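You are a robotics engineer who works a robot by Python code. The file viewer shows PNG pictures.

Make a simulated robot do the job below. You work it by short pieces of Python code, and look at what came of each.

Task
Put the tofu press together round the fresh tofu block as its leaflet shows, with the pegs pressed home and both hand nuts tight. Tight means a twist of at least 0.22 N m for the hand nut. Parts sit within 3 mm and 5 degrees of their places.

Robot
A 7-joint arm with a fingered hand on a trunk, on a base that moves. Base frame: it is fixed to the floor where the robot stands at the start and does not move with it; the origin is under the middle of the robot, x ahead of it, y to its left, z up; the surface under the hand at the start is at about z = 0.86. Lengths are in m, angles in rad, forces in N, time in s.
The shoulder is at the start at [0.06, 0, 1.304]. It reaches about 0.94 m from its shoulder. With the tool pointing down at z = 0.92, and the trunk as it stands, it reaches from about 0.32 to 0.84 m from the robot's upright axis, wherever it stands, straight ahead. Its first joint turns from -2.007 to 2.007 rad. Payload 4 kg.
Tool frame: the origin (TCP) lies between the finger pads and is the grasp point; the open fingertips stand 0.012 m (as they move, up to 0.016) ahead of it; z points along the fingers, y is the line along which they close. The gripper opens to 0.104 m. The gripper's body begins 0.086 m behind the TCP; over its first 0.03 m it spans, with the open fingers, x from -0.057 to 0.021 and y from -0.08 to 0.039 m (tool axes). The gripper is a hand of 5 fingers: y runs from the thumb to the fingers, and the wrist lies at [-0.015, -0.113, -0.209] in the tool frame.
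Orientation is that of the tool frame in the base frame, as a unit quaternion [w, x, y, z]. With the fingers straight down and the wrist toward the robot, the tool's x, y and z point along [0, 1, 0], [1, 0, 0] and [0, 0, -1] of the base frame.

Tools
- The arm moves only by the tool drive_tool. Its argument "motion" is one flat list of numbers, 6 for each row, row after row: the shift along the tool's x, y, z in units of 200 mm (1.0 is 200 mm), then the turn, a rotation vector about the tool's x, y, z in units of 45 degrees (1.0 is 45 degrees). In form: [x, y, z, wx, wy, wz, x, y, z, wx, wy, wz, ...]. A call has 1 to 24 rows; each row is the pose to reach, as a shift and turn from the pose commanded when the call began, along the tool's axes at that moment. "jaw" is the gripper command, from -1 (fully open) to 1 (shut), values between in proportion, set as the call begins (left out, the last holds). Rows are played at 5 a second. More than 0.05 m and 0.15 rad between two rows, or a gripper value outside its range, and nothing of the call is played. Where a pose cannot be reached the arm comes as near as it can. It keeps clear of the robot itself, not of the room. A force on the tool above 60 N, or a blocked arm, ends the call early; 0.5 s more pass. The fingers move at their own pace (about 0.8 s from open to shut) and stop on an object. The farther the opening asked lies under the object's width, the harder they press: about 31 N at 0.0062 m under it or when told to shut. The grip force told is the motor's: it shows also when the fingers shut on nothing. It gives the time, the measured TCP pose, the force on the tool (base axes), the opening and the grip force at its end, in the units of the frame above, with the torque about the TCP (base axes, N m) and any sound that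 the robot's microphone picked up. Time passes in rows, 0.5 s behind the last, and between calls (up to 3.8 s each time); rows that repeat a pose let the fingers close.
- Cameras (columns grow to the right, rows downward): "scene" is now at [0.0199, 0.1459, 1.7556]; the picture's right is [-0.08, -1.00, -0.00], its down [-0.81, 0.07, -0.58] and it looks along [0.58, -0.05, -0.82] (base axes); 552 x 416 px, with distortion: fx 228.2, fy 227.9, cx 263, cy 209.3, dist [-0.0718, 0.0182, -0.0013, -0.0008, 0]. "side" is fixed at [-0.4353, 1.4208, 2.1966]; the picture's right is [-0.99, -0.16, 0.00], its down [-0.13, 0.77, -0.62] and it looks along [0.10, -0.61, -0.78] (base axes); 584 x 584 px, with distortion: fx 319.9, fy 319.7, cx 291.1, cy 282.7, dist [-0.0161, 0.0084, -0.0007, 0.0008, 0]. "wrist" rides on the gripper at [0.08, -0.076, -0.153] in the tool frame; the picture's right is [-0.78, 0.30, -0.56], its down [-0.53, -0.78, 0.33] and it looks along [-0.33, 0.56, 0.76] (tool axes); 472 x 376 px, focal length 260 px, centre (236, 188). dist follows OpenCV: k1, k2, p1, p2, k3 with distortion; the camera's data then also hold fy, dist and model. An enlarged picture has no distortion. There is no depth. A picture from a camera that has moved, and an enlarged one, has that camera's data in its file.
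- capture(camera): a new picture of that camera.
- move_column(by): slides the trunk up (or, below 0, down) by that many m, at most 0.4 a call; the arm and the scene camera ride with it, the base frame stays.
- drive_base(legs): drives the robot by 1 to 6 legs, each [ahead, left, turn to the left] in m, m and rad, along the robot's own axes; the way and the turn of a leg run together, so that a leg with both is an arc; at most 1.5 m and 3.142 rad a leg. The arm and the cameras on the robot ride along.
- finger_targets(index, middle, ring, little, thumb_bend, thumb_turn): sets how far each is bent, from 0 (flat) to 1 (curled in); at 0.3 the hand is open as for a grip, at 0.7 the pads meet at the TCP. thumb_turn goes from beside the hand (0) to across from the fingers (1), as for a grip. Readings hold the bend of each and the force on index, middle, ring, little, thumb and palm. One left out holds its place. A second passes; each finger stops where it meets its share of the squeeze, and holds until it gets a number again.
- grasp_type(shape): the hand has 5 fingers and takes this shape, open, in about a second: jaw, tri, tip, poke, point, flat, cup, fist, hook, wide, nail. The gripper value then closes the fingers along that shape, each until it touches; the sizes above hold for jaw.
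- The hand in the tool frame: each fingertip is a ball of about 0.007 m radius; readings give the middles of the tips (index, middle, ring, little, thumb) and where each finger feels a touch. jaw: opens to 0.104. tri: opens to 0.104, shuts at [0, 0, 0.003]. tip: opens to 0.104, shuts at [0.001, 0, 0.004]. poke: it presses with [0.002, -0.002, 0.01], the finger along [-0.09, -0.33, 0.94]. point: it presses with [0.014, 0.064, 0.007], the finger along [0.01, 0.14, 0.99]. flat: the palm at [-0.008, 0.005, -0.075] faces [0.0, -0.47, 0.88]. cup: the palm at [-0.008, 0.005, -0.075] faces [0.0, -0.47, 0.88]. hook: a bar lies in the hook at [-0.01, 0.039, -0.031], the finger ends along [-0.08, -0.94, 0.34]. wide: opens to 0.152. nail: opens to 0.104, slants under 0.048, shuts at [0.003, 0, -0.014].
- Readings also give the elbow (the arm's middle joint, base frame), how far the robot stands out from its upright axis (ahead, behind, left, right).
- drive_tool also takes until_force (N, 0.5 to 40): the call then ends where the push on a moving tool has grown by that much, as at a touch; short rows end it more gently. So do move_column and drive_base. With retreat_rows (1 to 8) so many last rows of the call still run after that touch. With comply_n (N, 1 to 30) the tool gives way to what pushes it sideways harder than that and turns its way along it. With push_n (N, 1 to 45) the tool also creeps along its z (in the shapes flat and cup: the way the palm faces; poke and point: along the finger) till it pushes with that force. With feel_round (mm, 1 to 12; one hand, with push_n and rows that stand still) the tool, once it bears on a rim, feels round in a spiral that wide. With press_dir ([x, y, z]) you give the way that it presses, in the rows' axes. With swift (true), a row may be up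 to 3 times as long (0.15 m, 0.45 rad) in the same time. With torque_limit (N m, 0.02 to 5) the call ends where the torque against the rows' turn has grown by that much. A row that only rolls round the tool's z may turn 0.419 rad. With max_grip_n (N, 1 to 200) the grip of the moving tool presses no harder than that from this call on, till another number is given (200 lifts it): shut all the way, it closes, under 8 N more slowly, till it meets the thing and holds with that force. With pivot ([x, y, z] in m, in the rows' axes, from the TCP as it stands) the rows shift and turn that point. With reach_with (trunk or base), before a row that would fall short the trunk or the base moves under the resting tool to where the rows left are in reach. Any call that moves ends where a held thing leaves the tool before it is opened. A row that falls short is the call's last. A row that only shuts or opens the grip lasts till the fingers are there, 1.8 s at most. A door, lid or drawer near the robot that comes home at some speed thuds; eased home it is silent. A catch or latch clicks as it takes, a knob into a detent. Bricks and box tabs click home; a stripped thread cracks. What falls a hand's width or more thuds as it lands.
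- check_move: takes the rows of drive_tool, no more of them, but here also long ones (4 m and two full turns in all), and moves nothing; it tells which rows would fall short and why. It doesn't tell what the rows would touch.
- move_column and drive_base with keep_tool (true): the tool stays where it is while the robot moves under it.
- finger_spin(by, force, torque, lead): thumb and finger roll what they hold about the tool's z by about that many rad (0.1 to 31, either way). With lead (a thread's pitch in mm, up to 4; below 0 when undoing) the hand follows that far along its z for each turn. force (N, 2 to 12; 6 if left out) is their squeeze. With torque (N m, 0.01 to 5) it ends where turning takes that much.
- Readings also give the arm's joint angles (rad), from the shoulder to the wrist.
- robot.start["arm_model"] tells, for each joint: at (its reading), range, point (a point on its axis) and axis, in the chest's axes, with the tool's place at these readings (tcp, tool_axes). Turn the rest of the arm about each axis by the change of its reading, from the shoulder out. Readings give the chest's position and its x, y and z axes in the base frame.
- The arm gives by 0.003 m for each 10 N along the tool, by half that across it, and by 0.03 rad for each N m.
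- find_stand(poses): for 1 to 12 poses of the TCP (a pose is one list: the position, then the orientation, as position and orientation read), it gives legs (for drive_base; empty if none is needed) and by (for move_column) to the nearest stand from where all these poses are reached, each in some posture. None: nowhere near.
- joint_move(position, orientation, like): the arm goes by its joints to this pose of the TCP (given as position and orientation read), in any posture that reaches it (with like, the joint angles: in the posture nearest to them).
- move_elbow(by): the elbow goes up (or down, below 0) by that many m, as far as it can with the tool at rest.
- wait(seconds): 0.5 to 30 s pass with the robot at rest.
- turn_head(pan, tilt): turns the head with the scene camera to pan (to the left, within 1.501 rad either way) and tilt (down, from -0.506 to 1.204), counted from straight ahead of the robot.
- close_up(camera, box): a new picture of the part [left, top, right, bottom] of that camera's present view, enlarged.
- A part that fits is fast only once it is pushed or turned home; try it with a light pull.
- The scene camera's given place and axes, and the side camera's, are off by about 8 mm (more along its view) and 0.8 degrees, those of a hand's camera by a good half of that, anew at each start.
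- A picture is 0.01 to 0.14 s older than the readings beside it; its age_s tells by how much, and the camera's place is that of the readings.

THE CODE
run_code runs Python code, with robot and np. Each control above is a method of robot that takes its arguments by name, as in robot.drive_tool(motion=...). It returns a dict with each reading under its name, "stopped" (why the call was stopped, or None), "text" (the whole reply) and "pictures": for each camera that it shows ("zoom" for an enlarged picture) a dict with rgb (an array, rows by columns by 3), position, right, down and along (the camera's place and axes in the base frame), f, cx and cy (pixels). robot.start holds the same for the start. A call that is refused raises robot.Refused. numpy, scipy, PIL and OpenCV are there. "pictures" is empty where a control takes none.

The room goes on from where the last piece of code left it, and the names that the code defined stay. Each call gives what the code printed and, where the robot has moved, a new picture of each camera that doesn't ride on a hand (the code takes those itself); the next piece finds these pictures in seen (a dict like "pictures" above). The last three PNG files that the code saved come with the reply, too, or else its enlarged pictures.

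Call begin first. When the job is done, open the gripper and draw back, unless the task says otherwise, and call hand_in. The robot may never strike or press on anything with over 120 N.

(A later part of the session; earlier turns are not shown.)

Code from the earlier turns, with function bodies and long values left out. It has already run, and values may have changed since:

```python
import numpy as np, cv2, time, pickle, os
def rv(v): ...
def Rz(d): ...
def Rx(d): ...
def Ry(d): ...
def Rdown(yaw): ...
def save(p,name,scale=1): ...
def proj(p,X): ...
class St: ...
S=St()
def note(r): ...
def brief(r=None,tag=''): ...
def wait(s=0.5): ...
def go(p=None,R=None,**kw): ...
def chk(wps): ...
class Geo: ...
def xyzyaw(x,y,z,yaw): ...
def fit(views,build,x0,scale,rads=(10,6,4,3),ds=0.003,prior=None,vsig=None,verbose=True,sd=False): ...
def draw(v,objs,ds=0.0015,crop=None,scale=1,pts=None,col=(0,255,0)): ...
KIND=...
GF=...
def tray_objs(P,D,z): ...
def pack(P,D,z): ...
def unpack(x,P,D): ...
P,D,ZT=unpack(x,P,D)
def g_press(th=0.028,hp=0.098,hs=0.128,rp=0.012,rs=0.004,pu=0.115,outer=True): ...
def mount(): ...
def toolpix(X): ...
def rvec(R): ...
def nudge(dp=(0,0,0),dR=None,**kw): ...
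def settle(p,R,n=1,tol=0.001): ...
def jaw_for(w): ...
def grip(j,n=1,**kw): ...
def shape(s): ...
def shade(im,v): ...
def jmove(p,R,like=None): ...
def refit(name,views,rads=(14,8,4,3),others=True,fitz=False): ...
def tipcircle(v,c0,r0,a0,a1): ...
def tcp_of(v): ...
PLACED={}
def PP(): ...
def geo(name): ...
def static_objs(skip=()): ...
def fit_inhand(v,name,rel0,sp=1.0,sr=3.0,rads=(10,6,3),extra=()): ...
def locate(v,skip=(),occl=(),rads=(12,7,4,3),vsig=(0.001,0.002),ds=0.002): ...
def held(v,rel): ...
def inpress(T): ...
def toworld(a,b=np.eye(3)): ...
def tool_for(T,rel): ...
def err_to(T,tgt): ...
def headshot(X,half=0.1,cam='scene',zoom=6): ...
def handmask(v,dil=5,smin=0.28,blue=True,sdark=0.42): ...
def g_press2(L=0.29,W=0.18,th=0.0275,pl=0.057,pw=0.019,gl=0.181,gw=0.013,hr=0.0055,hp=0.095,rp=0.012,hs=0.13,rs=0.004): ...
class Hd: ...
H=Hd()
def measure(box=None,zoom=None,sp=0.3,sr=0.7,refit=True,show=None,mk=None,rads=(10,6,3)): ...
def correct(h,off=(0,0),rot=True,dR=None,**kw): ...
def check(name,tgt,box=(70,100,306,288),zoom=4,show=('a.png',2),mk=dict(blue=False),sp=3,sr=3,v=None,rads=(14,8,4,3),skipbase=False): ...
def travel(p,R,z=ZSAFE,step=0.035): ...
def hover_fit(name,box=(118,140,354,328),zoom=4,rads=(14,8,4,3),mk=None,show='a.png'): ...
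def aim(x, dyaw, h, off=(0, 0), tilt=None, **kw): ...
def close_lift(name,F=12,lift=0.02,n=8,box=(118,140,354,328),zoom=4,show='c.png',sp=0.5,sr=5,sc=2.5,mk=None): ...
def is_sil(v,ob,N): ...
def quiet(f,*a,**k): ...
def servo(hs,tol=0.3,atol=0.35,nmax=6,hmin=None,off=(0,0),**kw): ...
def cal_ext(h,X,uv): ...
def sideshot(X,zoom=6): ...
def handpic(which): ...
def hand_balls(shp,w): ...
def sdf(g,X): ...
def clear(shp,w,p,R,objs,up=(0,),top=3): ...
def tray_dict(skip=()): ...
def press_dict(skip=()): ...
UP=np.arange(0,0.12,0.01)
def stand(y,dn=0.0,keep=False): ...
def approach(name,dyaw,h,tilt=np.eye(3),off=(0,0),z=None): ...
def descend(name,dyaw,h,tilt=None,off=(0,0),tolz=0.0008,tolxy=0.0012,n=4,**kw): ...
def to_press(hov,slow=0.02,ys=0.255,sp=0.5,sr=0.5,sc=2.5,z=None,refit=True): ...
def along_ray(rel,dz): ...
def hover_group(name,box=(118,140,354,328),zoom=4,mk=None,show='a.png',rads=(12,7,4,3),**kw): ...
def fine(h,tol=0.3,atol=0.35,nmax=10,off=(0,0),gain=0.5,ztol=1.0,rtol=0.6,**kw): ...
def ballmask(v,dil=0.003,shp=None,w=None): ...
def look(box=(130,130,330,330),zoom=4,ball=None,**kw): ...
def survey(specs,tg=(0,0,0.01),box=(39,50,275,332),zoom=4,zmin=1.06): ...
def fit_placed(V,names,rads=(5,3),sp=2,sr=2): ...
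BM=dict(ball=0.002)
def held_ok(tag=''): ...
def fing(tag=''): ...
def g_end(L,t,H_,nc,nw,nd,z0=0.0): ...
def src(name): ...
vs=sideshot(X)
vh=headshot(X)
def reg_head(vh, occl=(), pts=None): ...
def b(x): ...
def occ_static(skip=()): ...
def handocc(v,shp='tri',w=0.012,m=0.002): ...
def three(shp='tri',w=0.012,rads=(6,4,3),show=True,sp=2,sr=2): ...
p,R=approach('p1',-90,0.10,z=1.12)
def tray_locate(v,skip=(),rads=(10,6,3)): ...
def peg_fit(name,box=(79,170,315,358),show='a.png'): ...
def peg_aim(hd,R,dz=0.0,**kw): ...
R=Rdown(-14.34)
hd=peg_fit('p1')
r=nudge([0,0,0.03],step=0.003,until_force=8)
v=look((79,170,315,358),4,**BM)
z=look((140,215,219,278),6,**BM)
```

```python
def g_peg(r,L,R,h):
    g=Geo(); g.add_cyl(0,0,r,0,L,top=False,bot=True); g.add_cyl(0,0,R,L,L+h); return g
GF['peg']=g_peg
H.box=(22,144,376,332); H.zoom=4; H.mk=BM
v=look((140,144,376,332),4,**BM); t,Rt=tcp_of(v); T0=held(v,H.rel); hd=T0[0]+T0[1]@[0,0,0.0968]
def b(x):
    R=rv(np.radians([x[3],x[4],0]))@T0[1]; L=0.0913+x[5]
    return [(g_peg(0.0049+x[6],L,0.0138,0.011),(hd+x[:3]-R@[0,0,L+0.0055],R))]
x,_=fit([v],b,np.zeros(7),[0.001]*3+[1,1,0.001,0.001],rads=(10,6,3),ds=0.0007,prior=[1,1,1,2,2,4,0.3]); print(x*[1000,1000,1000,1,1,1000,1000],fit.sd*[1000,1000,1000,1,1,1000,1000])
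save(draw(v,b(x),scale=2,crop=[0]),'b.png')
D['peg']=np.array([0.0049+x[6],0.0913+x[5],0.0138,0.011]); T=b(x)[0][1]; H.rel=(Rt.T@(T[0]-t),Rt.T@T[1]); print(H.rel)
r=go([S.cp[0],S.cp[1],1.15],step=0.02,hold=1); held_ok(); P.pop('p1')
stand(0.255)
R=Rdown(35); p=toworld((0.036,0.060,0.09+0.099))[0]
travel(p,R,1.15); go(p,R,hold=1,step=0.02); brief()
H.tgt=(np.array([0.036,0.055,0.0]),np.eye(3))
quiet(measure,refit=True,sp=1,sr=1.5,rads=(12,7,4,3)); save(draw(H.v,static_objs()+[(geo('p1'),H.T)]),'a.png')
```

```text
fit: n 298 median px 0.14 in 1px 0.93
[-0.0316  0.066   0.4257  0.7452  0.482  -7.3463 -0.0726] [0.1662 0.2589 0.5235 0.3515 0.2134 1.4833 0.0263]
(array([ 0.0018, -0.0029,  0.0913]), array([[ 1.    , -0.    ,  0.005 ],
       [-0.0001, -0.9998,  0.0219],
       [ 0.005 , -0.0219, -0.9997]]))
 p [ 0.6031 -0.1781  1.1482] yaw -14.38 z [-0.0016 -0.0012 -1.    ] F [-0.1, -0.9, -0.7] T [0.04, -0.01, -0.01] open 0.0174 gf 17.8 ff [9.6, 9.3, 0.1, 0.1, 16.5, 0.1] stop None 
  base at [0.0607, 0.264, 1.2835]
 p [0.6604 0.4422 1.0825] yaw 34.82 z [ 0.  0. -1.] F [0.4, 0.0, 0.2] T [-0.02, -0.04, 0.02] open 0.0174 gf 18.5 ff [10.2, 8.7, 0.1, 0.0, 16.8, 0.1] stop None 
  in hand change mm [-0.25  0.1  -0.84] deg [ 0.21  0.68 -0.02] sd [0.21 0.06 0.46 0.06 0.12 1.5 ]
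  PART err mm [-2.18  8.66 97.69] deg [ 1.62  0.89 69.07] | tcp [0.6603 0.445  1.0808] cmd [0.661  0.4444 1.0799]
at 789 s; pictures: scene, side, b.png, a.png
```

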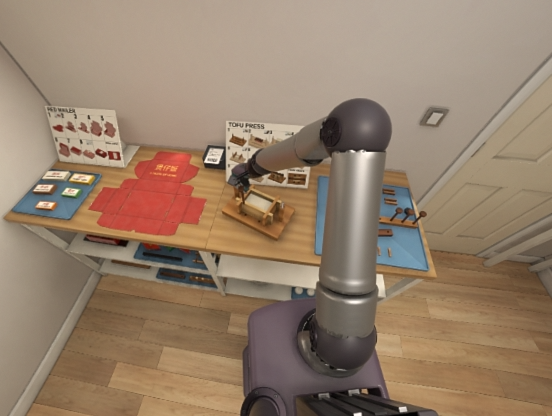

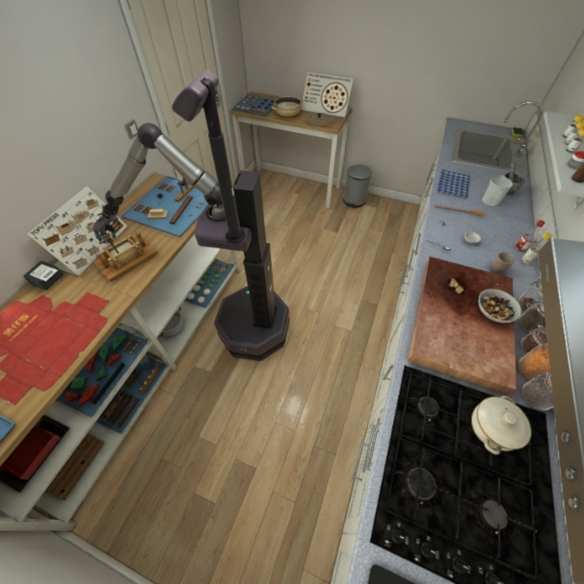

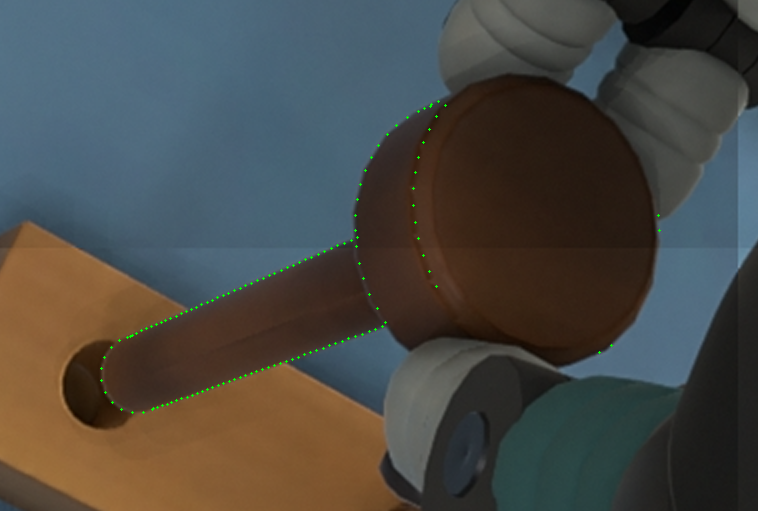

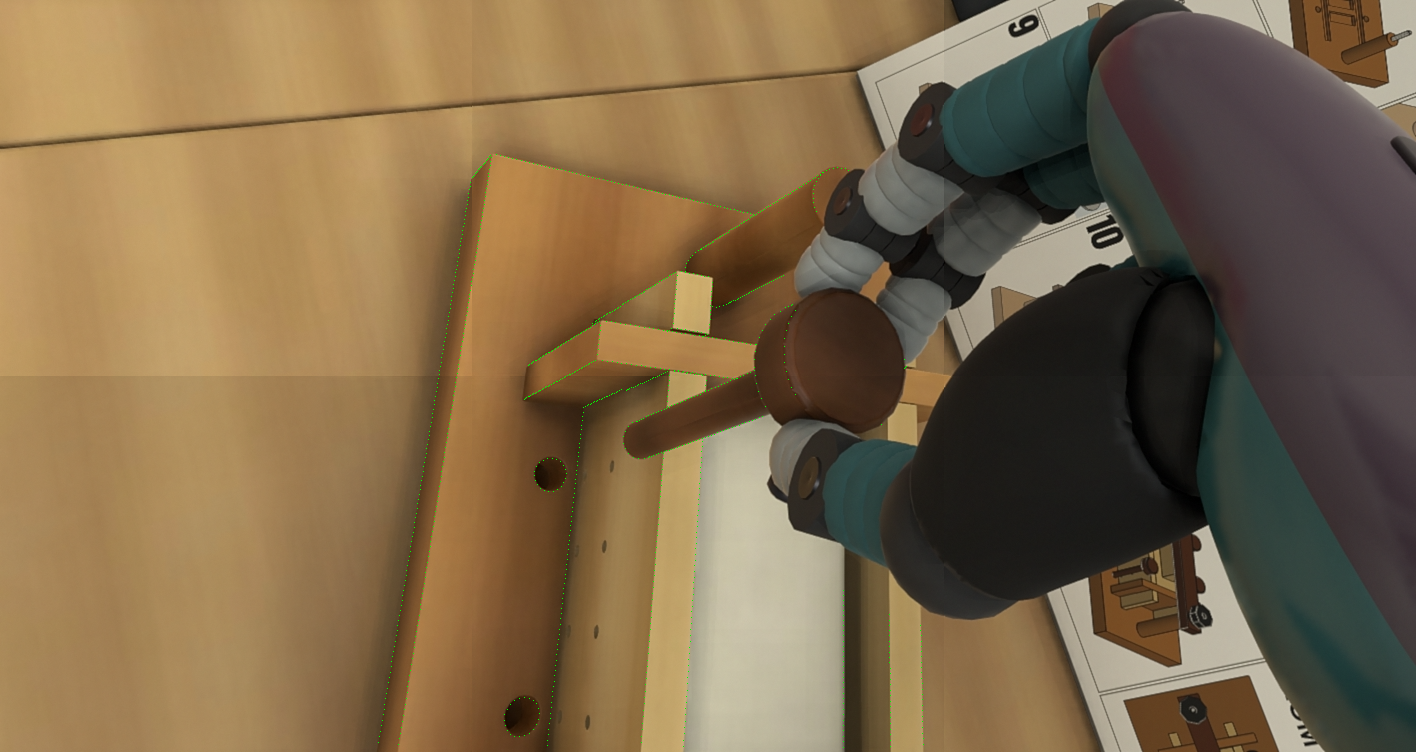

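```python
H.tgt=(np.array([0.036,0.055,0.0]),Rz(69.07))
correct(0.03,off=(0,0.002),step=0.01); quiet(measure,refit=True,sp=1,sr=1.5,rads=(12,7,4,3))
def peg3(show=True):
    g=geo(H.name); X=H.T[0]+[0,0,0.02]; vs=sideshot(X); vh=headshot(X)
    vh2=quiet(reg_head,vh,[(g,H.T)]); vs2=quiet(locate,vs,occl=[(g,H.T)],rads=(4,3),vsig=(0.005,0.005))
    vh2['mask']=handocc(vh2,'tri',0.024); vs2['mask']=handocc(vs2,'tri',0.024); oc=occ_static(); T0=H.T; D0=D['peg']
    def b(x): return [(g_peg(*(D0+x[5:9])),(T0[0]+x[:3],rv(np.radians([x[3],x[4],0]))@T0[1]))]+oc
    x,_=fit([H.v,vh2,vs2],b,np.zeros(9),[0.001]*3+[1,1]+[0.001]*4,rads=(6,4,3),ds=0.0007,prior=[3,3,3,2,2,0.3,4,0.3,0.7]); u=np.r_[[1000]*3,1,1,[1000]*4]
    print((x*u).round(2),(fit.sd*u).round(2)); o=static_objs()+[b(x)[0]]; k=[len(o)-1]; print(err_to(b(x)[0][1],H.tgt),D0+x[5:9])
    ims=[draw(H.v,o,scale=1.5,crop=k),draw(vh2,o,scale=3,crop=k),draw(vs2,o,scale=3,crop=k)]
    hh=max(i.shape[0] for i in ims); save(np.hstack([np.pad(i,((0,hh-i.shape[0]),(0,4),(0,0))) for i in ims]),'a.png')
    peg3.v=(vh2,vs2)
    return b(x)[0][1],D0+x[5:9]
T,Dn=peg3()
c=proj(peg3.v[1],T[0])[0].astype(int); c2=proj(peg3.v[0],T[0])[0].astype(int)
save(np.hstack([peg3.v[1]['rgb'][c[1]-50:c[1]+50,c[0]-50:c[0]+50],peg3.v[0]['rgb'][c2[1]-50:c2[1]+50,c2[0]-50:c2[0]+50]]),'b.png',6)
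```

```text
in hand change mm [ 0.12 -0.28  0.1 ] deg [-0.23 -0.05  0.  ] sd [0.29 0.07 0.63 0.06 0.13 1.5 ]
  PART err mm [-1.32  1.16 30.42] deg [-0.04 -0.    0.02] | tcp [0.6645 0.44   1.0135] cmd [0.6653 0.4411 1.0123]
  shift (np.float64(8.097693912913089), 10, 18)
  fit: n 861 median px 0.27 in 1px 0.92
[ 0.69  0.01 -1.72  0.04 -0.64 -0.05  1.88 -0.13  0.65] [0.15 0.05 0.32 0.05 0.14 0.02 0.39 0.07 0.14]
(array([-0.9213,  0.5894, 28.6961]), array([-0.5458, -0.3876,  0.0211])) [0.0048 0.0858 0.0137 0.0117]
at 790 s; pictures: scene, side, a.png, b.png
```

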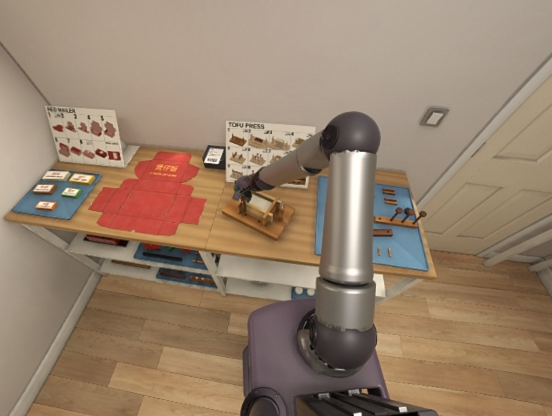

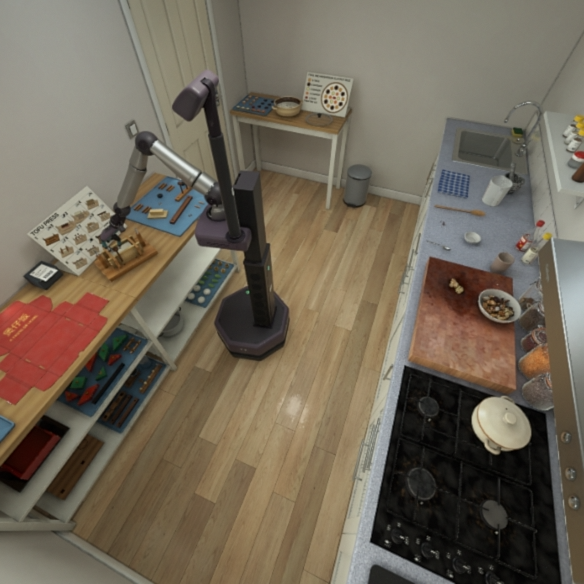

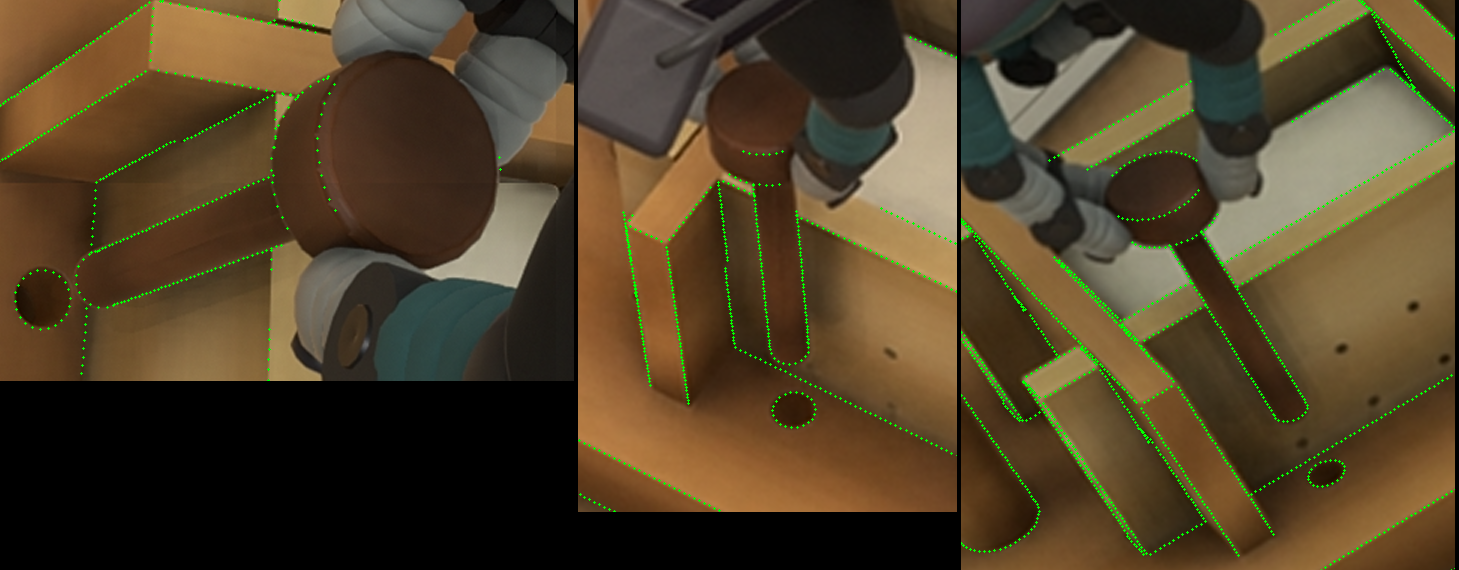

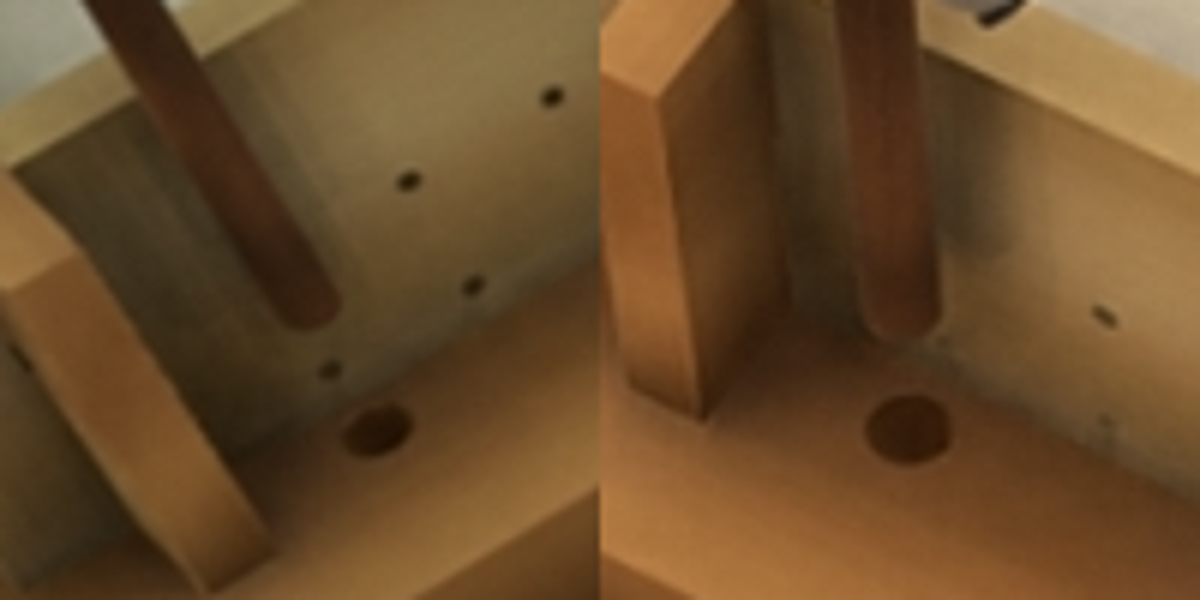

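```python
D['peg']=Dn; t,Rt=tcp_of(H.v); H.rel=(Rt.T@(T[0]-t),Rt.T@T[1]); H.T=T; H.e=err_to(T,H.tgt); print(H.rel)
HZ=D['peg'][1]+D['peg'][3]/2
def fit_inhand_peg(v,name,rel0,sp=0.5,sr=2.0,rads=(10,6,3),extra=()):
    t,Rt=tcp_of(v); g=geo(name); R0_=Rt@rel0[1]; hd=t+Rt@rel0[0]+R0_@[0,0,HZ]
    def T(x):
        R=rv(np.radians([x[3],x[4],0]))@R0_; return hd+x[:3]-R@[0,0,HZ],R
    x,_=fit([v],lambda x:[(g,T(x))]+list(extra),np.zeros(5),[0.001]*3+[1]*2,rads=rads,ds=0.0007,prior=[sp,sp,0.05,sr,sr],inner=0.3)
    print('  in hand change mm',(x[:3]*1000).round(2),'deg',x[3:].round(2)); p,R=T(x)
    return Rt.T@(p-t),Rt.T@R
fit_inhand0=fit_inhand
def fit_inhand(v,name,rel0,**k):
    return (fit_inhand_peg if KIND[name]=='peg' else fit_inhand0)(v,name,rel0,**k)
MK=dict(sp=0.7,sr=2,rads=(8,5,3))
correct(0.004,step=0.004); quiet(measure,refit=True,**MK)
ok=fine(0.0035,tol=0.3,atol=5,rtol=0.7,refit=True,nmax=8,**MK); print(ok)
save(draw(H.v,static_objs()+[(geo('p1'),H.T)],crop=[len(static_objs())],scale=2),'b.png')
T,_=peg3()
```

```text
(array([ 0.0013, -0.0026,  0.0938]), array([[ 1.    , -0.0001,  0.0047],
       [-0.0002, -0.9998,  0.0217],
       [ 0.0047, -0.0217, -0.9998]]))
  in hand change mm [-0.06 -0.13  0.01] deg [0.2  0.28]
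  PART err mm [ 0.15 -0.01  4.52] deg [ 0.31 -0.03  0.  ] | tcp [0.6671 0.4404 0.9893] cmd [0.6674 0.4416 0.9876]
True
  shift (np.float64(7.694382005094073), 11, 18)
  fit: n 859 median px 0.33 in 1px 0.80
[ 0.54  0.02 -0.48 -0.03 -0.12  0.22  0.42  0.13 -0.19] [0.21 0.05 0.46 0.07 0.2  0.02 0.53 0.12 0.15]
(array([ 0.4717, -0.4493,  4.0477]), array([ 0.1945, -0.0673,  0.0015])) [0.005  0.0863 0.0138 0.0115]
at 792 s; pictures: scene, side, b.png, a.png
```

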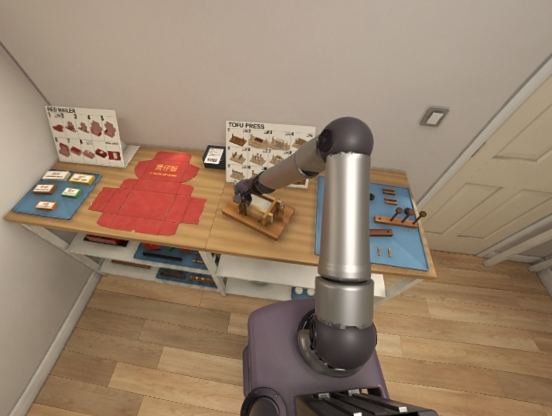

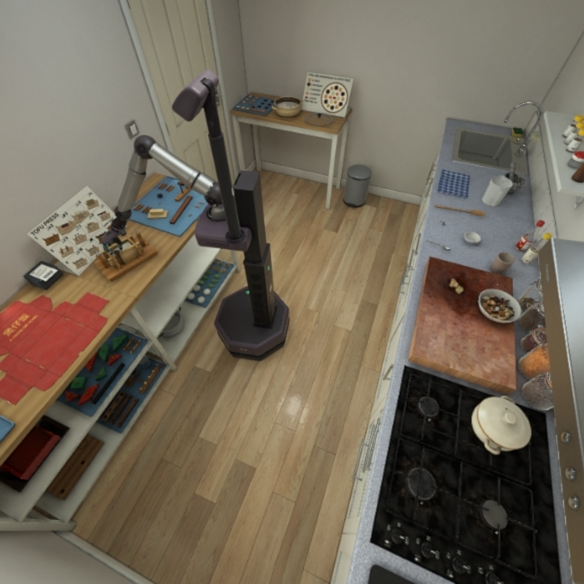

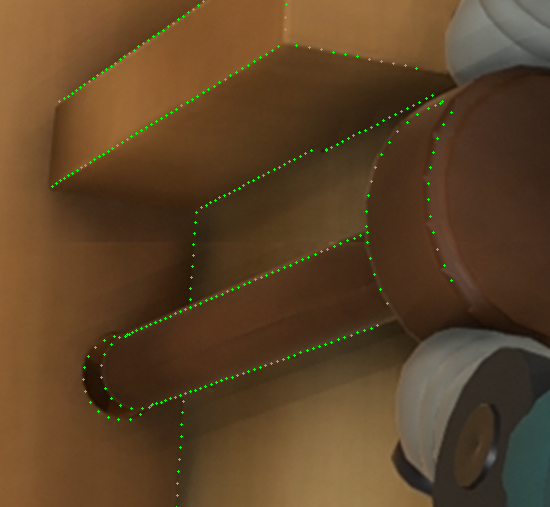

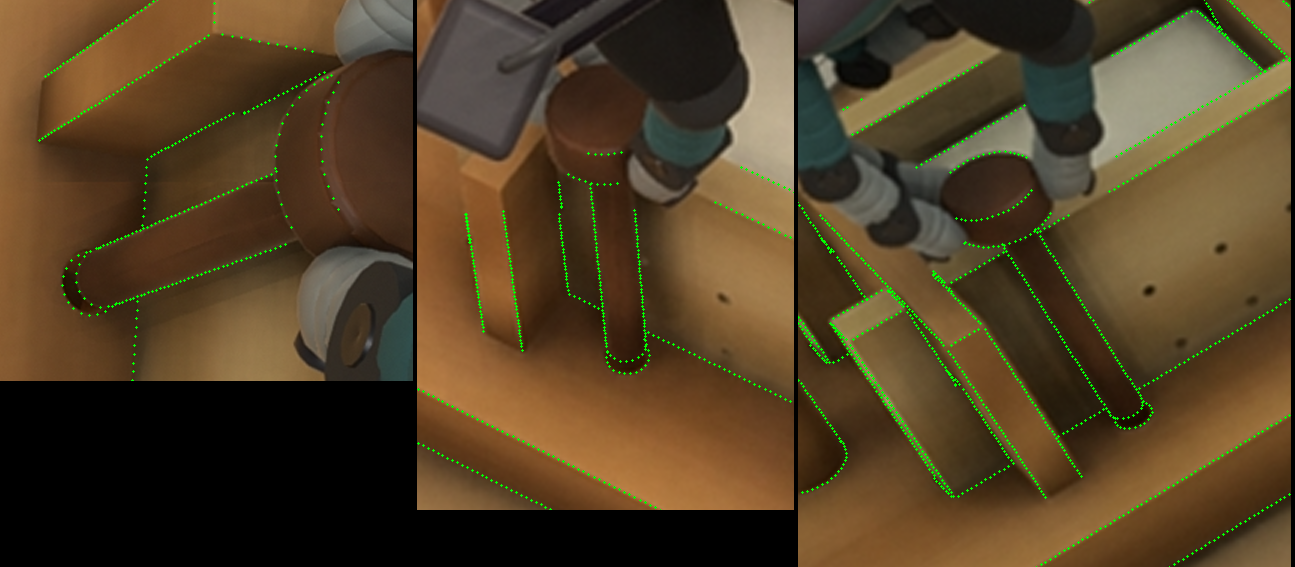

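```python
r=nudge([0,0,-0.013],step=0.0007,until_force=3.5); brief(); fing()
quiet(measure,refit=True,**MK)
save(draw(H.v,static_objs()+[(geo('p1'),H.T)],crop=[len(static_objs())],scale=2),'b.png')
wait(0.5); brief(); print(S.last['text'][-600:])
```

```text
p [0.6669 0.4385 0.9877] yaw 34.97 z [ 0.0137  0.0177 -0.9998] F [-0.3, -0.2, 0.4] T [-0.02, 0.01, 0.0] open 0.0174 gf 18.0 ff [10.3, 8.8, 0.0, 0.1, 17.1, 0.1] stop stopped in row 8: the force on the tool changed by as much as was asked; the commanded pose now lies on the row's line, as far along as the tool got 
 t 794.4 open 0.0174 gf 18.0 [10.3, 8.8, 0.0, 0.1, 17.1, 0.1] [ 9.4 15.6  4. ] [-9.  13.   4.5] [ -1.  -18.4   3.1]
  in hand change mm [0.54 0.55 0.  ] deg [-0.12  0.84]
  PART err mm [0.81 1.33 0.9 ] deg [1.02 0.54 0.01] | tcp [0.6673 0.4413 0.9856] cmd [0.6669 0.4385 0.9877]
 p [0.6669 0.4385 0.9878] yaw 34.87 z [ 0.0182  0.0176 -0.9997] F [0.11, 0.04, 0.86] T [-0.01, 0.04, -0.01] open 0.0172 gf 18.4 ff [9.5, 7.9, 0.0, 0.1, 16.7, 0.0] stop None 
158, 0.004], [-0.009, 0.013, 0.0045], [-0.025, -0.0036, -0.0662], [-0.037, -0.0051, -0.0698], [-0.0003, -0.0186, 0.0027]]
touch: [[0.0068, 0.0111, 0.0035], [-0.0075, 0.0102, 0.0039], -, -, [0.0009, -0.0135, 0.0035]]
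joint angles: [0.096, 0.995, 0.422, 1.635, 0.068, -0.031, -0.642]
elbow: [0.4105, 0.2284, 1.4738]
trunk travel left (down, up): [-0.863, 0.127]
robot x, y, heading: [0.0568, 0.2588, 0.0]
stands out: [0.662, 0.276, 0.276, 0.276]
chest position: [0.0588, 0.2598, 1.283]
chest axes: [[1.0, -0.0032, -0.0019], [0.0032, 1.0, -0.0008], [0.0019, 0.0008, 1.0]]
head pan, tilt: [-0.084, 0.955]
at 795 s; pictures: scene, side, b.png
```

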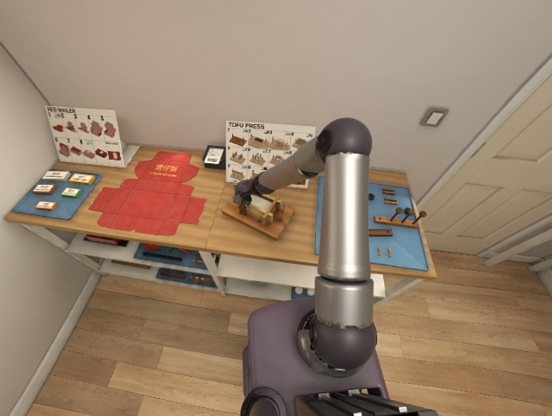

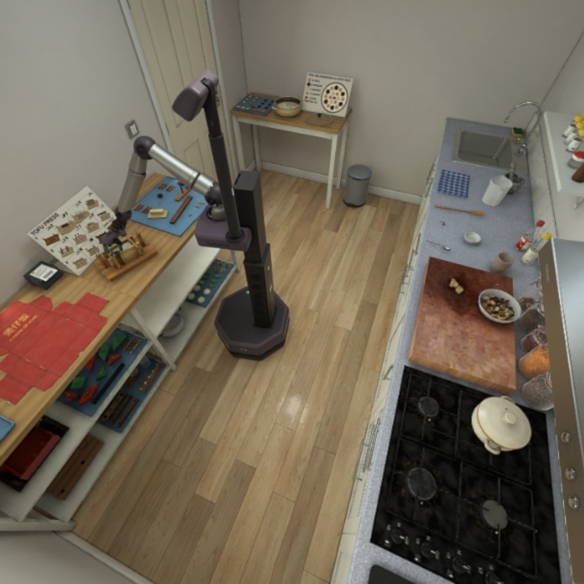

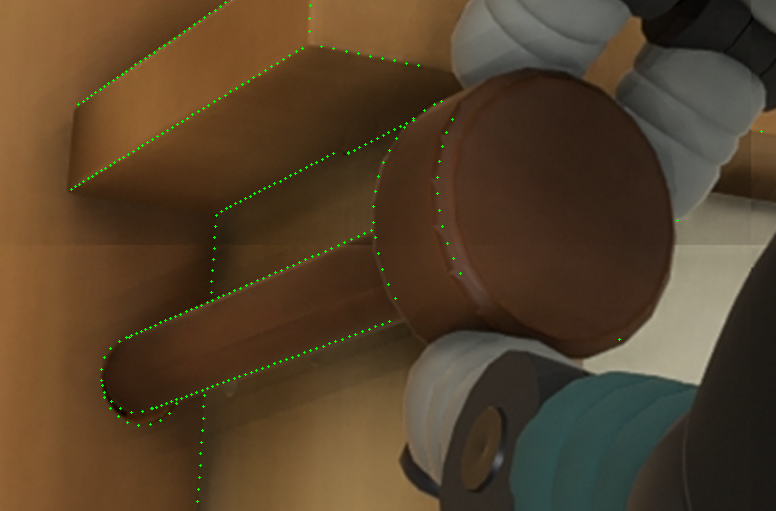

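```python
H.rel=along_ray(H.rel,0.0008); quiet(measure,refit=True,**MK); print(H.rel[0])
def slide(g=0.9):
    e=H.e[0]; d=PP()[1]@np.array([-e[0],-e[1],0])*g/1000
    r=nudge(d,step=0.0005,hold=1); quiet(measure,refit=True,**MK); brief()
slide()
save(draw(H.v,static_objs()+[(geo('p1'),H.T)],crop=[len(static_objs())],scale=2),'b.png')
```

```text
in hand change mm [-0.17  0.21  0.  ] deg [-0.09 -0.09]
  PART err mm [0.96 1.1  0.2 ] deg [0.87 0.55 0.01] | tcp [0.6672 0.4413 0.9857] cmd [0.6669 0.4385 0.9877]
[ 0.0024 -0.0031  0.0946]
  in hand change mm [-0.27 -0.48 -0.  ] deg [ 0.68 -0.05]
  PART err mm [-0.08  0.65 -0.04] deg [ 1.18 -0.02  0.02] | tcp [0.6672 0.4396 0.9855] cmd [0.6672 0.4372 0.9877]
 p [0.6659 0.4369 0.9863] yaw 34.87 z [ 0.0182  0.0176 -0.9997] F [-0.7, -0.7, 0.0] T [0.01, -0.01, 0.01] open 0.0172 gf 18.4 ff [9.6, 8.0, 0.1, 0.1, 16.5, 0.1] stop None
at 796 s; pictures: scene, side, b.png
```

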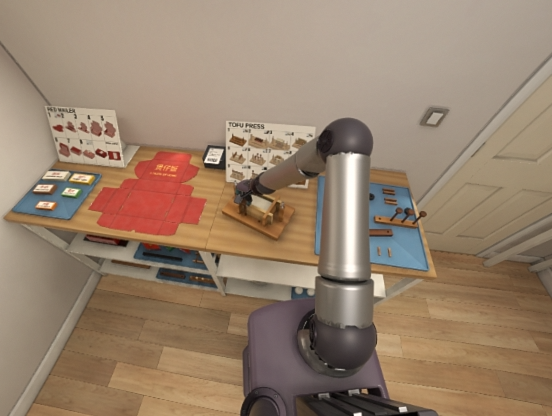

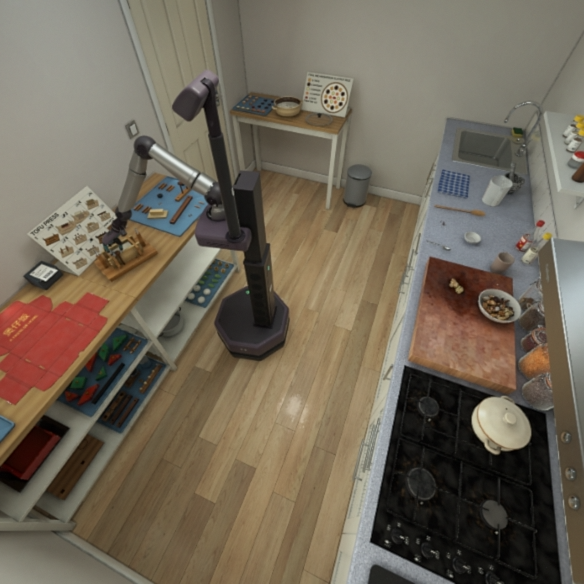

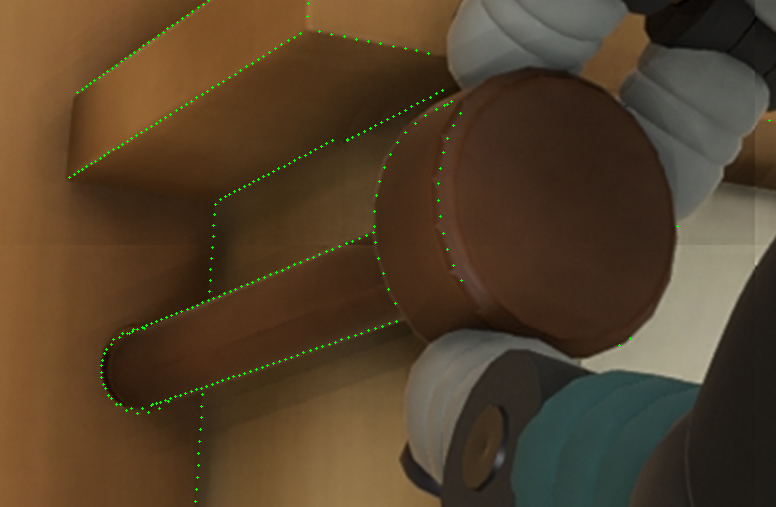

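```python
r=nudge([0,0,-0.010],step=0.0007,until_force=5); brief(); fing()
wait(0.5); brief()
quiet(measure,refit=False)
save(draw(H.v,static_objs()+[(geo('p1'),H.T)],crop=[len(static_objs())],scale=2),'b.png')
```

```text
p [0.6671 0.4367 0.9776] yaw 34.87 z [ 0.0182  0.0176 -0.9997] F [0.4, -0.6, 3.3] T [-0.04, 0.02, 0.01] open 0.0172 gf 17.7 ff [10.7, 6.9, 0.0, 0.0, 17.6, 0.0] stop None 
 t 798.9 open 0.0172 gf 17.7 [10.7, 6.9, 0.0, 0.0, 17.6, 0.0] [ 9.3 15.8  4. ] [-9.  13.   4.5] [  0.8 -19.2   2.8]
 p [0.667  0.4367 0.9775] yaw 34.87 z [ 0.0182  0.0176 -0.9997] F [0.12, -0.42, 3.43] T [-0.03, 0.03, 0.03] open 0.0172 gf 17.9 ff [10.7, 7.0, 0.0, 0.0, 17.6, 0.0] stop None 
  PART err mm [ 0.28  0.12 -8.7 ] deg [ 1.19  0.01 -0.01] | tcp [0.6678 0.4396 0.9768] cmd [0.6672 0.4372 0.9777]
at 799 s; pictures: scene, side, b.png
```

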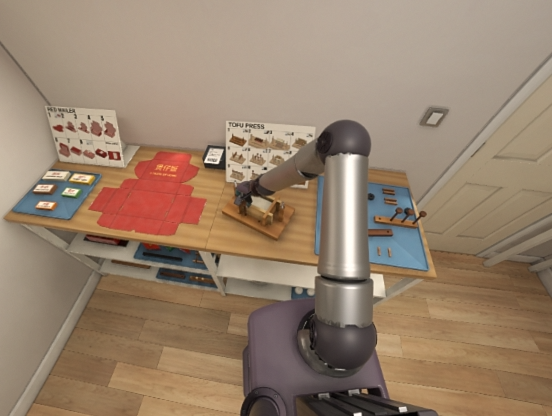

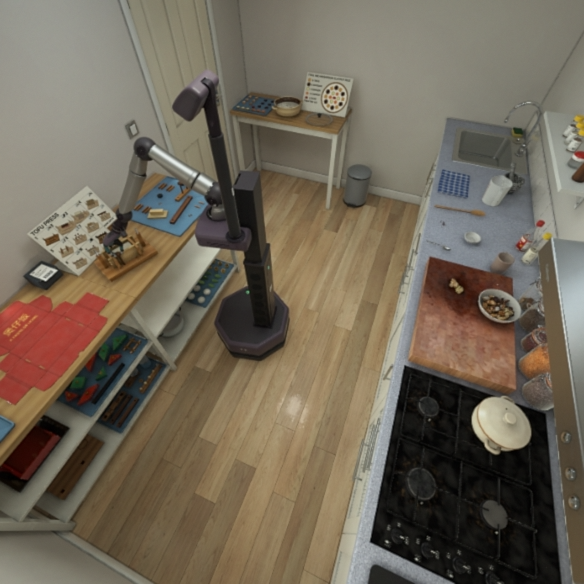

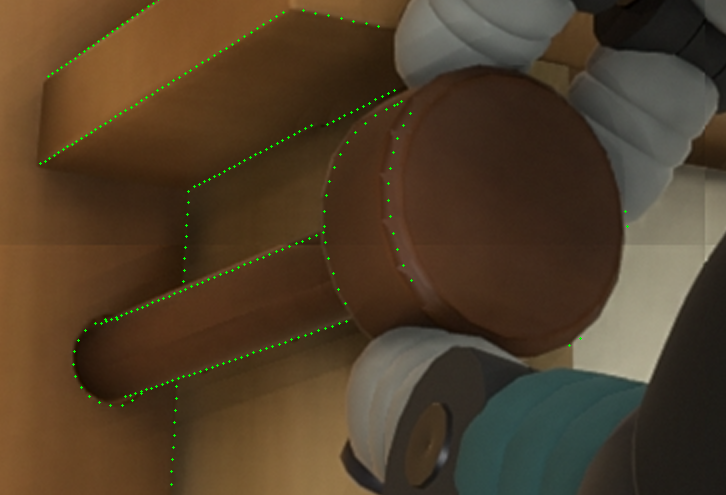

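```python
t,Rt=tcp_of(H.v); print(clear('tri',0.024,t,Rt,press_dict(),(0,),top=3))
for i in range(3):
    r=nudge([0,0,-0.0015],step=0.0005,hold=3,until_force=10); brief(); quiet(measure,refit=False)
    if r['stopped']: break
fing()
save(draw(H.v,static_objs()+[(geo('p1'),H.T)],crop=[len(static_objs())],scale=2),'b.png')
```

```text
[(5.0, 'l2', 'middle'), (6.4, 'e2', 'index'), (22.2, 'tofu', 'middle')]
 p [0.6674 0.4372 0.9778] yaw 34.87 z [ 0.0182  0.0176 -0.9997] F [-0.34, 0.01, 4.83] T [-0.02, 0.0, 0.01] open 0.0173 gf 18.3 ff [11.7, 8.0, 0.0, 0.0, 17.9, 0.1] stop None 
  PART err mm [ 0.37 -0.18 -9.25] deg [ 1.15 -0.06  0.01] | tcp [0.668  0.4395 0.9763] cmd [0.6672 0.4372 0.9762]
 p [0.6688 0.4378 0.9755] yaw 34.87 z [ 0.0182  0.0176 -0.9997] F [-0.53, -0.48, 8.0] T [-0.02, 0.11, -0.01] open 0.0174 gf 17.6 ff [12.2, 8.4, 0.0, 0.0, 18.7, 0.0] stop None 
  PART err mm [  1.31  -0.68 -10.36] deg [ 1.13 -0.05 -0.03] | tcp [0.6689 0.44   0.9752] cmd [0.6672 0.4372 0.9747]
 p [0.6689 0.4378 0.9755] yaw 34.71 z [ 0.0155  0.0167 -0.9997] F [-0.39, -0.66, 7.6] T [0.02, 0.06, -0.06] open 0.0174 gf 17.8 ff [11.8, 9.1, 0.0, 0.0, 18.6, 0.0] stop None 
  PART err mm [  1.3   -0.68 -10.45] deg [ 1.14 -0.04 -0.07] | tcp [0.6689 0.44   0.9751] cmd [0.6672 0.4372 0.9732]
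 t 803.7 open 0.0174 gf 17.8 [11.8, 9.1, 0.0, 0.0, 18.6, 0.0] [ 9.6 15.9  3.5] [-9.  13.   4.5] [  0.1 -18.8   3.5]
at 804 s; pictures: scene, side, b.png
```

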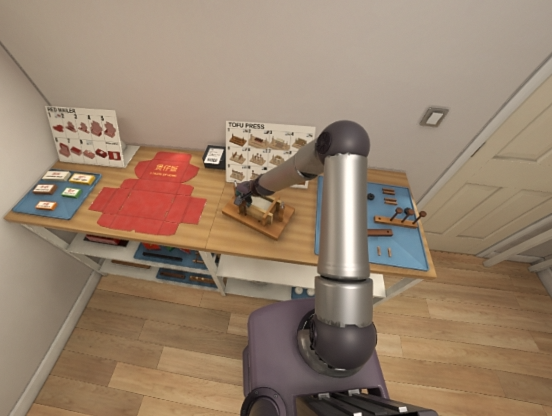

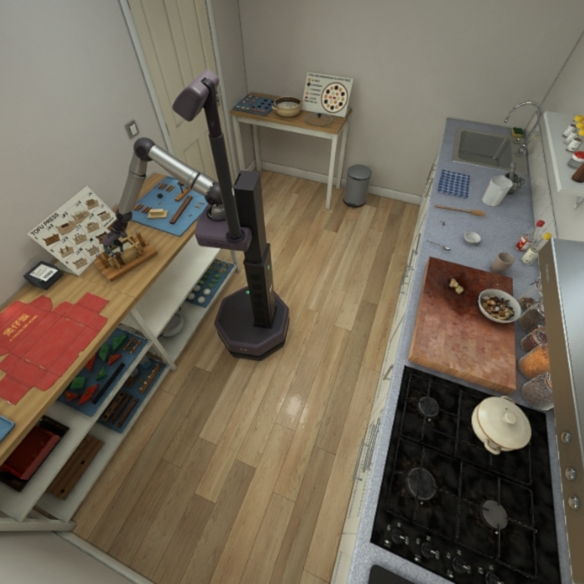

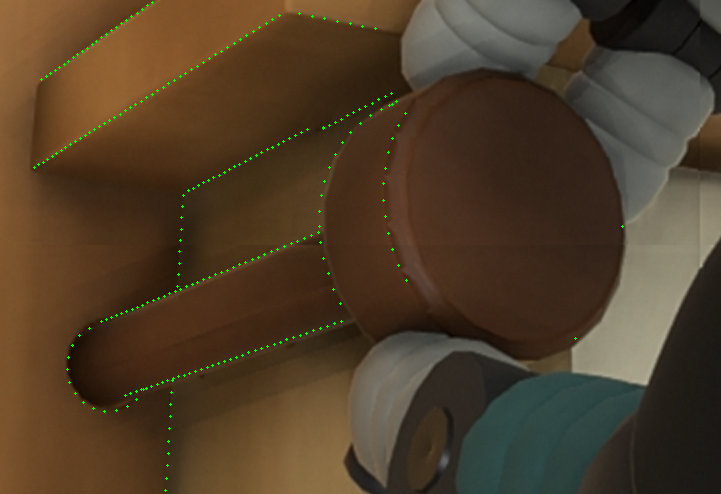

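```python
r=nudge([0,0,0.004],step=0.001,hold=2); brief()
r=grip(jaw_for(0.036),n=4); brief()
r=nudge([0,0,0.05],step=0.008,hold=1); brief()
def peg_check(name,tgt,z0,box=(22,144,376,332),show='a.png',three=True,rads=(10,6,3),shp='tri',w=0.036):
    g=geo(name); T0=toworld(np.r_[tgt[:2],z0]); v=look(box,4,**BM); vl=quiet(locate,v,skip=(name,),occl=[(g,T0)]); H.v=vl; V=[vl]; oc=occ_static((name,))
    if three:
        keep=PLACED.pop(name,None); X=T0[0]+[0,0,0.04]; vs=sideshot(X); vh=headshot(X)
        vh2=quiet(reg_head,vh,[(g,T0)]); vs2=quiet(locate,vs,occl=[(g,T0)],rads=(4,3),vsig=(0.005,0.005))
        vh2['mask']=handocc(vh2,shp,w); vs2['mask']=handocc(vs2,shp,w); V+=[vh2,vs2]
        if keep is not None: PLACED[name]=keep
    b=lambda x:[(g,(T0[0]+x[:3],rv(np.radians([x[3],x[4],0]))@T0[1]))]+oc
    x,_=fit(V,b,np.zeros(5),[0.001]*3+[1,1],rads=rads,ds=0.0007,prior=[0.5,0.5,4,3,3],inner=0.5,verbose=False)
    T=b(x)[0][1]; e=err_to(T,(np.r_[tgt[:2],0],np.eye(3))); hd=inpress((T[0]+T[1]@[0,0,D['peg'][1]],T[1]))[0]*1000
    print('  PEG',name,'tip',e[0].round(2),'tilt',e[1][:2].round(2),'head underside',hd.round(2),'sd z %.2f'%(fit.sd[2]*1000))
    if show:
        o=static_objs((name,))+[(g,T)]; k=[len(o)-1]; ims=[draw(v_,o,scale=s,crop=k) for v_,s in zip(V,(1.5,3,3))]
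        hh=max(i.shape[0] for i in ims); save(np.hstack([np.pad(i,((0,hh-i.shape[0]),(0,4),(0,0))) for i in ims]),show)
    return inpress(T)
PLACED['p1']=peg_check('p1',H.tgt[0],-0.008)
```

```text
p [0.6684 0.4378 0.9758] yaw 34.97 z [ 0.0137  0.0177 -0.9998] F [-0.39, 0.45, 2.67] T [0.01, 0.02, -0.05] open 0.0174 gf 17.6 ff [11.6, 8.9, 0.0, 0.1, 17.5, 0.0] stop None 
 p [0.6684 0.4375 0.9751] yaw 34.97 z [ 0.0173  0.0158 -0.9997] F [0.29, 0.11, 0.55] T [0.0, -0.01, 0.0] open 0.0355 gf 0.1 ff [0.0, 0.0, 0.0, 0.0, 0.1, 0.0] stop None 
 p [0.6694 0.4378 1.0263] yaw 34.97 z [ 0.0173  0.0158 -0.9997] F [0.3, -0.2, 0.4] T [0.02, -0.02, 0.0] open 0.0353 gf 0.3 ff [0.1, 0.1, 0.0, 0.0, 0.1, 0.0] stop None 
  shift (np.float64(8.364959238310902), 11, 18)
  PEG p1 tip [ 0.41  0.44 -8.84] tilt [ 1.   -0.21] head underside [36.09 53.95 76.98] sd z 0.16
at 809 s; pictures: scene, side, a.png
```

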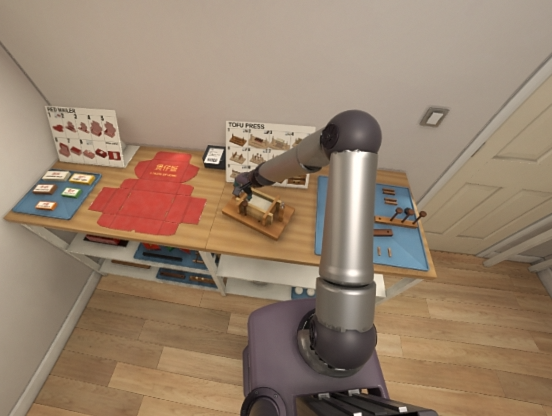

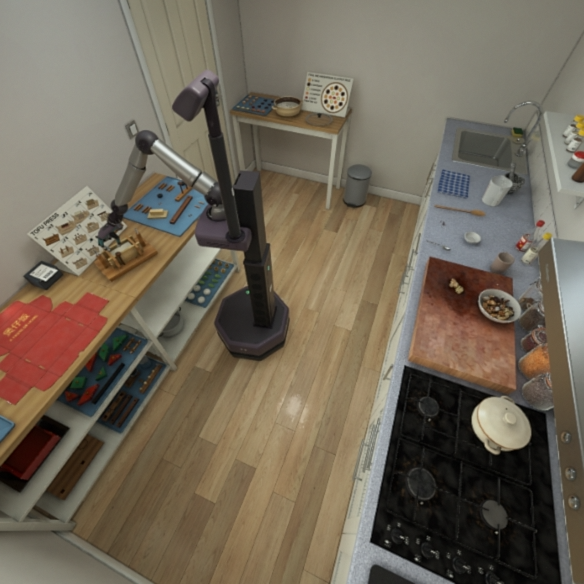

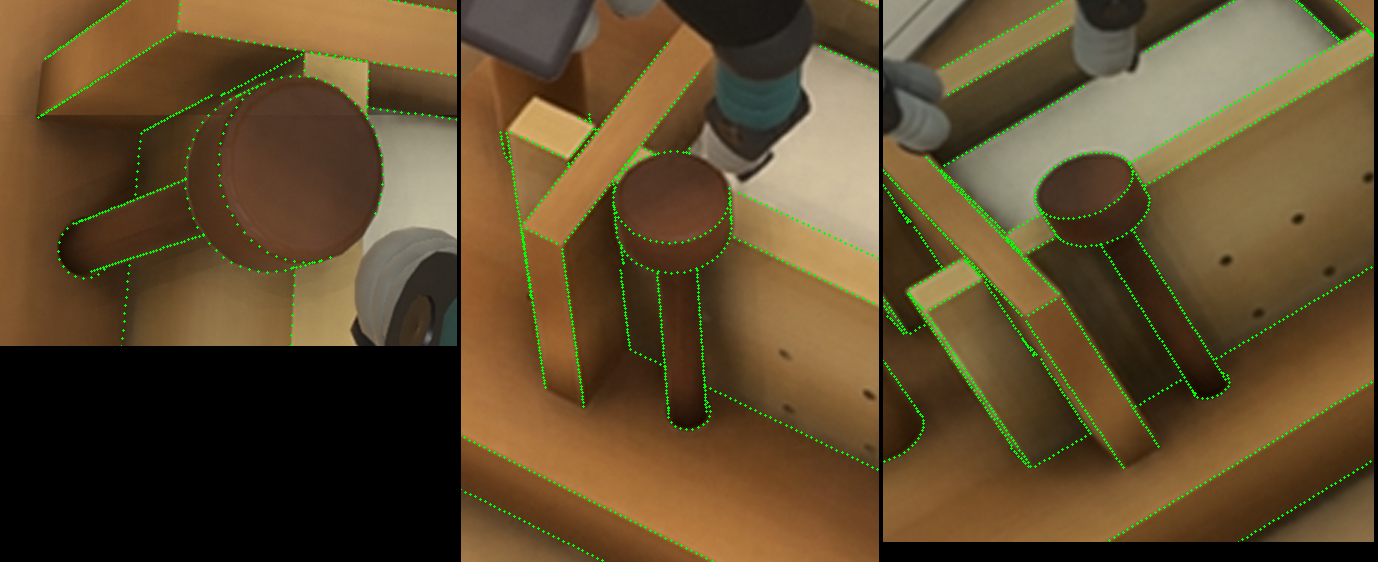

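```python
nudge([0,0,0.03],step=0.02)
r=shape('poke'); print(r['fingertips'],r['bend'])
f=np.array([-0.09,-0.33,0.94]); f/=np.linalg.norm(f); ax=np.cross(f,[0,0,1.]); Q=rv(ax/np.linalg.norm(ax)*np.arcsin(np.linalg.norm(ax))); print(Q@f)
RPK=Rdown(-25)@Q
def peg_top(name):
    T=toworld(*PLACED[name]); return T[0]+T[1]@[0,0,D['peg'][1]+D['peg'][3]]
tipc=np.array(r['fingertips'][0]); 
p=peg_top('p1')+[0,0,0.007+0.02]-RPK@tipc; print(p,chk([(p,RPK)]))
go([p[0],p[1],S.cp[2]],RPK,step=0.03,astep=0.1); go(p,RPK,hold=2,step=0.015); brief(); fing()
v=look((22,144,376,332),4,ball=0.0); v['mask']=None; save(draw(v,static_objs()),'a.png')
vh=headshot(peg_top('p1')); vs=sideshot(peg_top('p1')); save(np.hstack([vh['rgb'],vs['rgb'][84:501]]),'b.png',1.5)
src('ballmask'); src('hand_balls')
```

```text
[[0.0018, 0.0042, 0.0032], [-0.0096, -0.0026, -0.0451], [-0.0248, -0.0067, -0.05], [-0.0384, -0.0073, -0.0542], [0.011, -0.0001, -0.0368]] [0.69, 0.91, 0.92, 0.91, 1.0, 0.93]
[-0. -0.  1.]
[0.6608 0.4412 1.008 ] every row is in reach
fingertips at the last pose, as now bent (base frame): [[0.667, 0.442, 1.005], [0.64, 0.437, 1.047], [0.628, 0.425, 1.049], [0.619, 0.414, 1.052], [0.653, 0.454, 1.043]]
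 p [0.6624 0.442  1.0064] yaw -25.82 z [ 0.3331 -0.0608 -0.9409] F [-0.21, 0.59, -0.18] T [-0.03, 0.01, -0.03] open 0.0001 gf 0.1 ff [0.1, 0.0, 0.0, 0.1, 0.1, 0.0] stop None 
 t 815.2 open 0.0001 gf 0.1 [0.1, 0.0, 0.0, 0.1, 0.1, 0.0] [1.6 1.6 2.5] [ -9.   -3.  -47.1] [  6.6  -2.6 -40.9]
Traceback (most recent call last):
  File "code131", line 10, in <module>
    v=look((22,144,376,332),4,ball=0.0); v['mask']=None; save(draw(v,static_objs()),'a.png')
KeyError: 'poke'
at 815 s; pictures: scene, side, 1810_zoom.png, 1811_zoom.png, 1812_zoom.png
```

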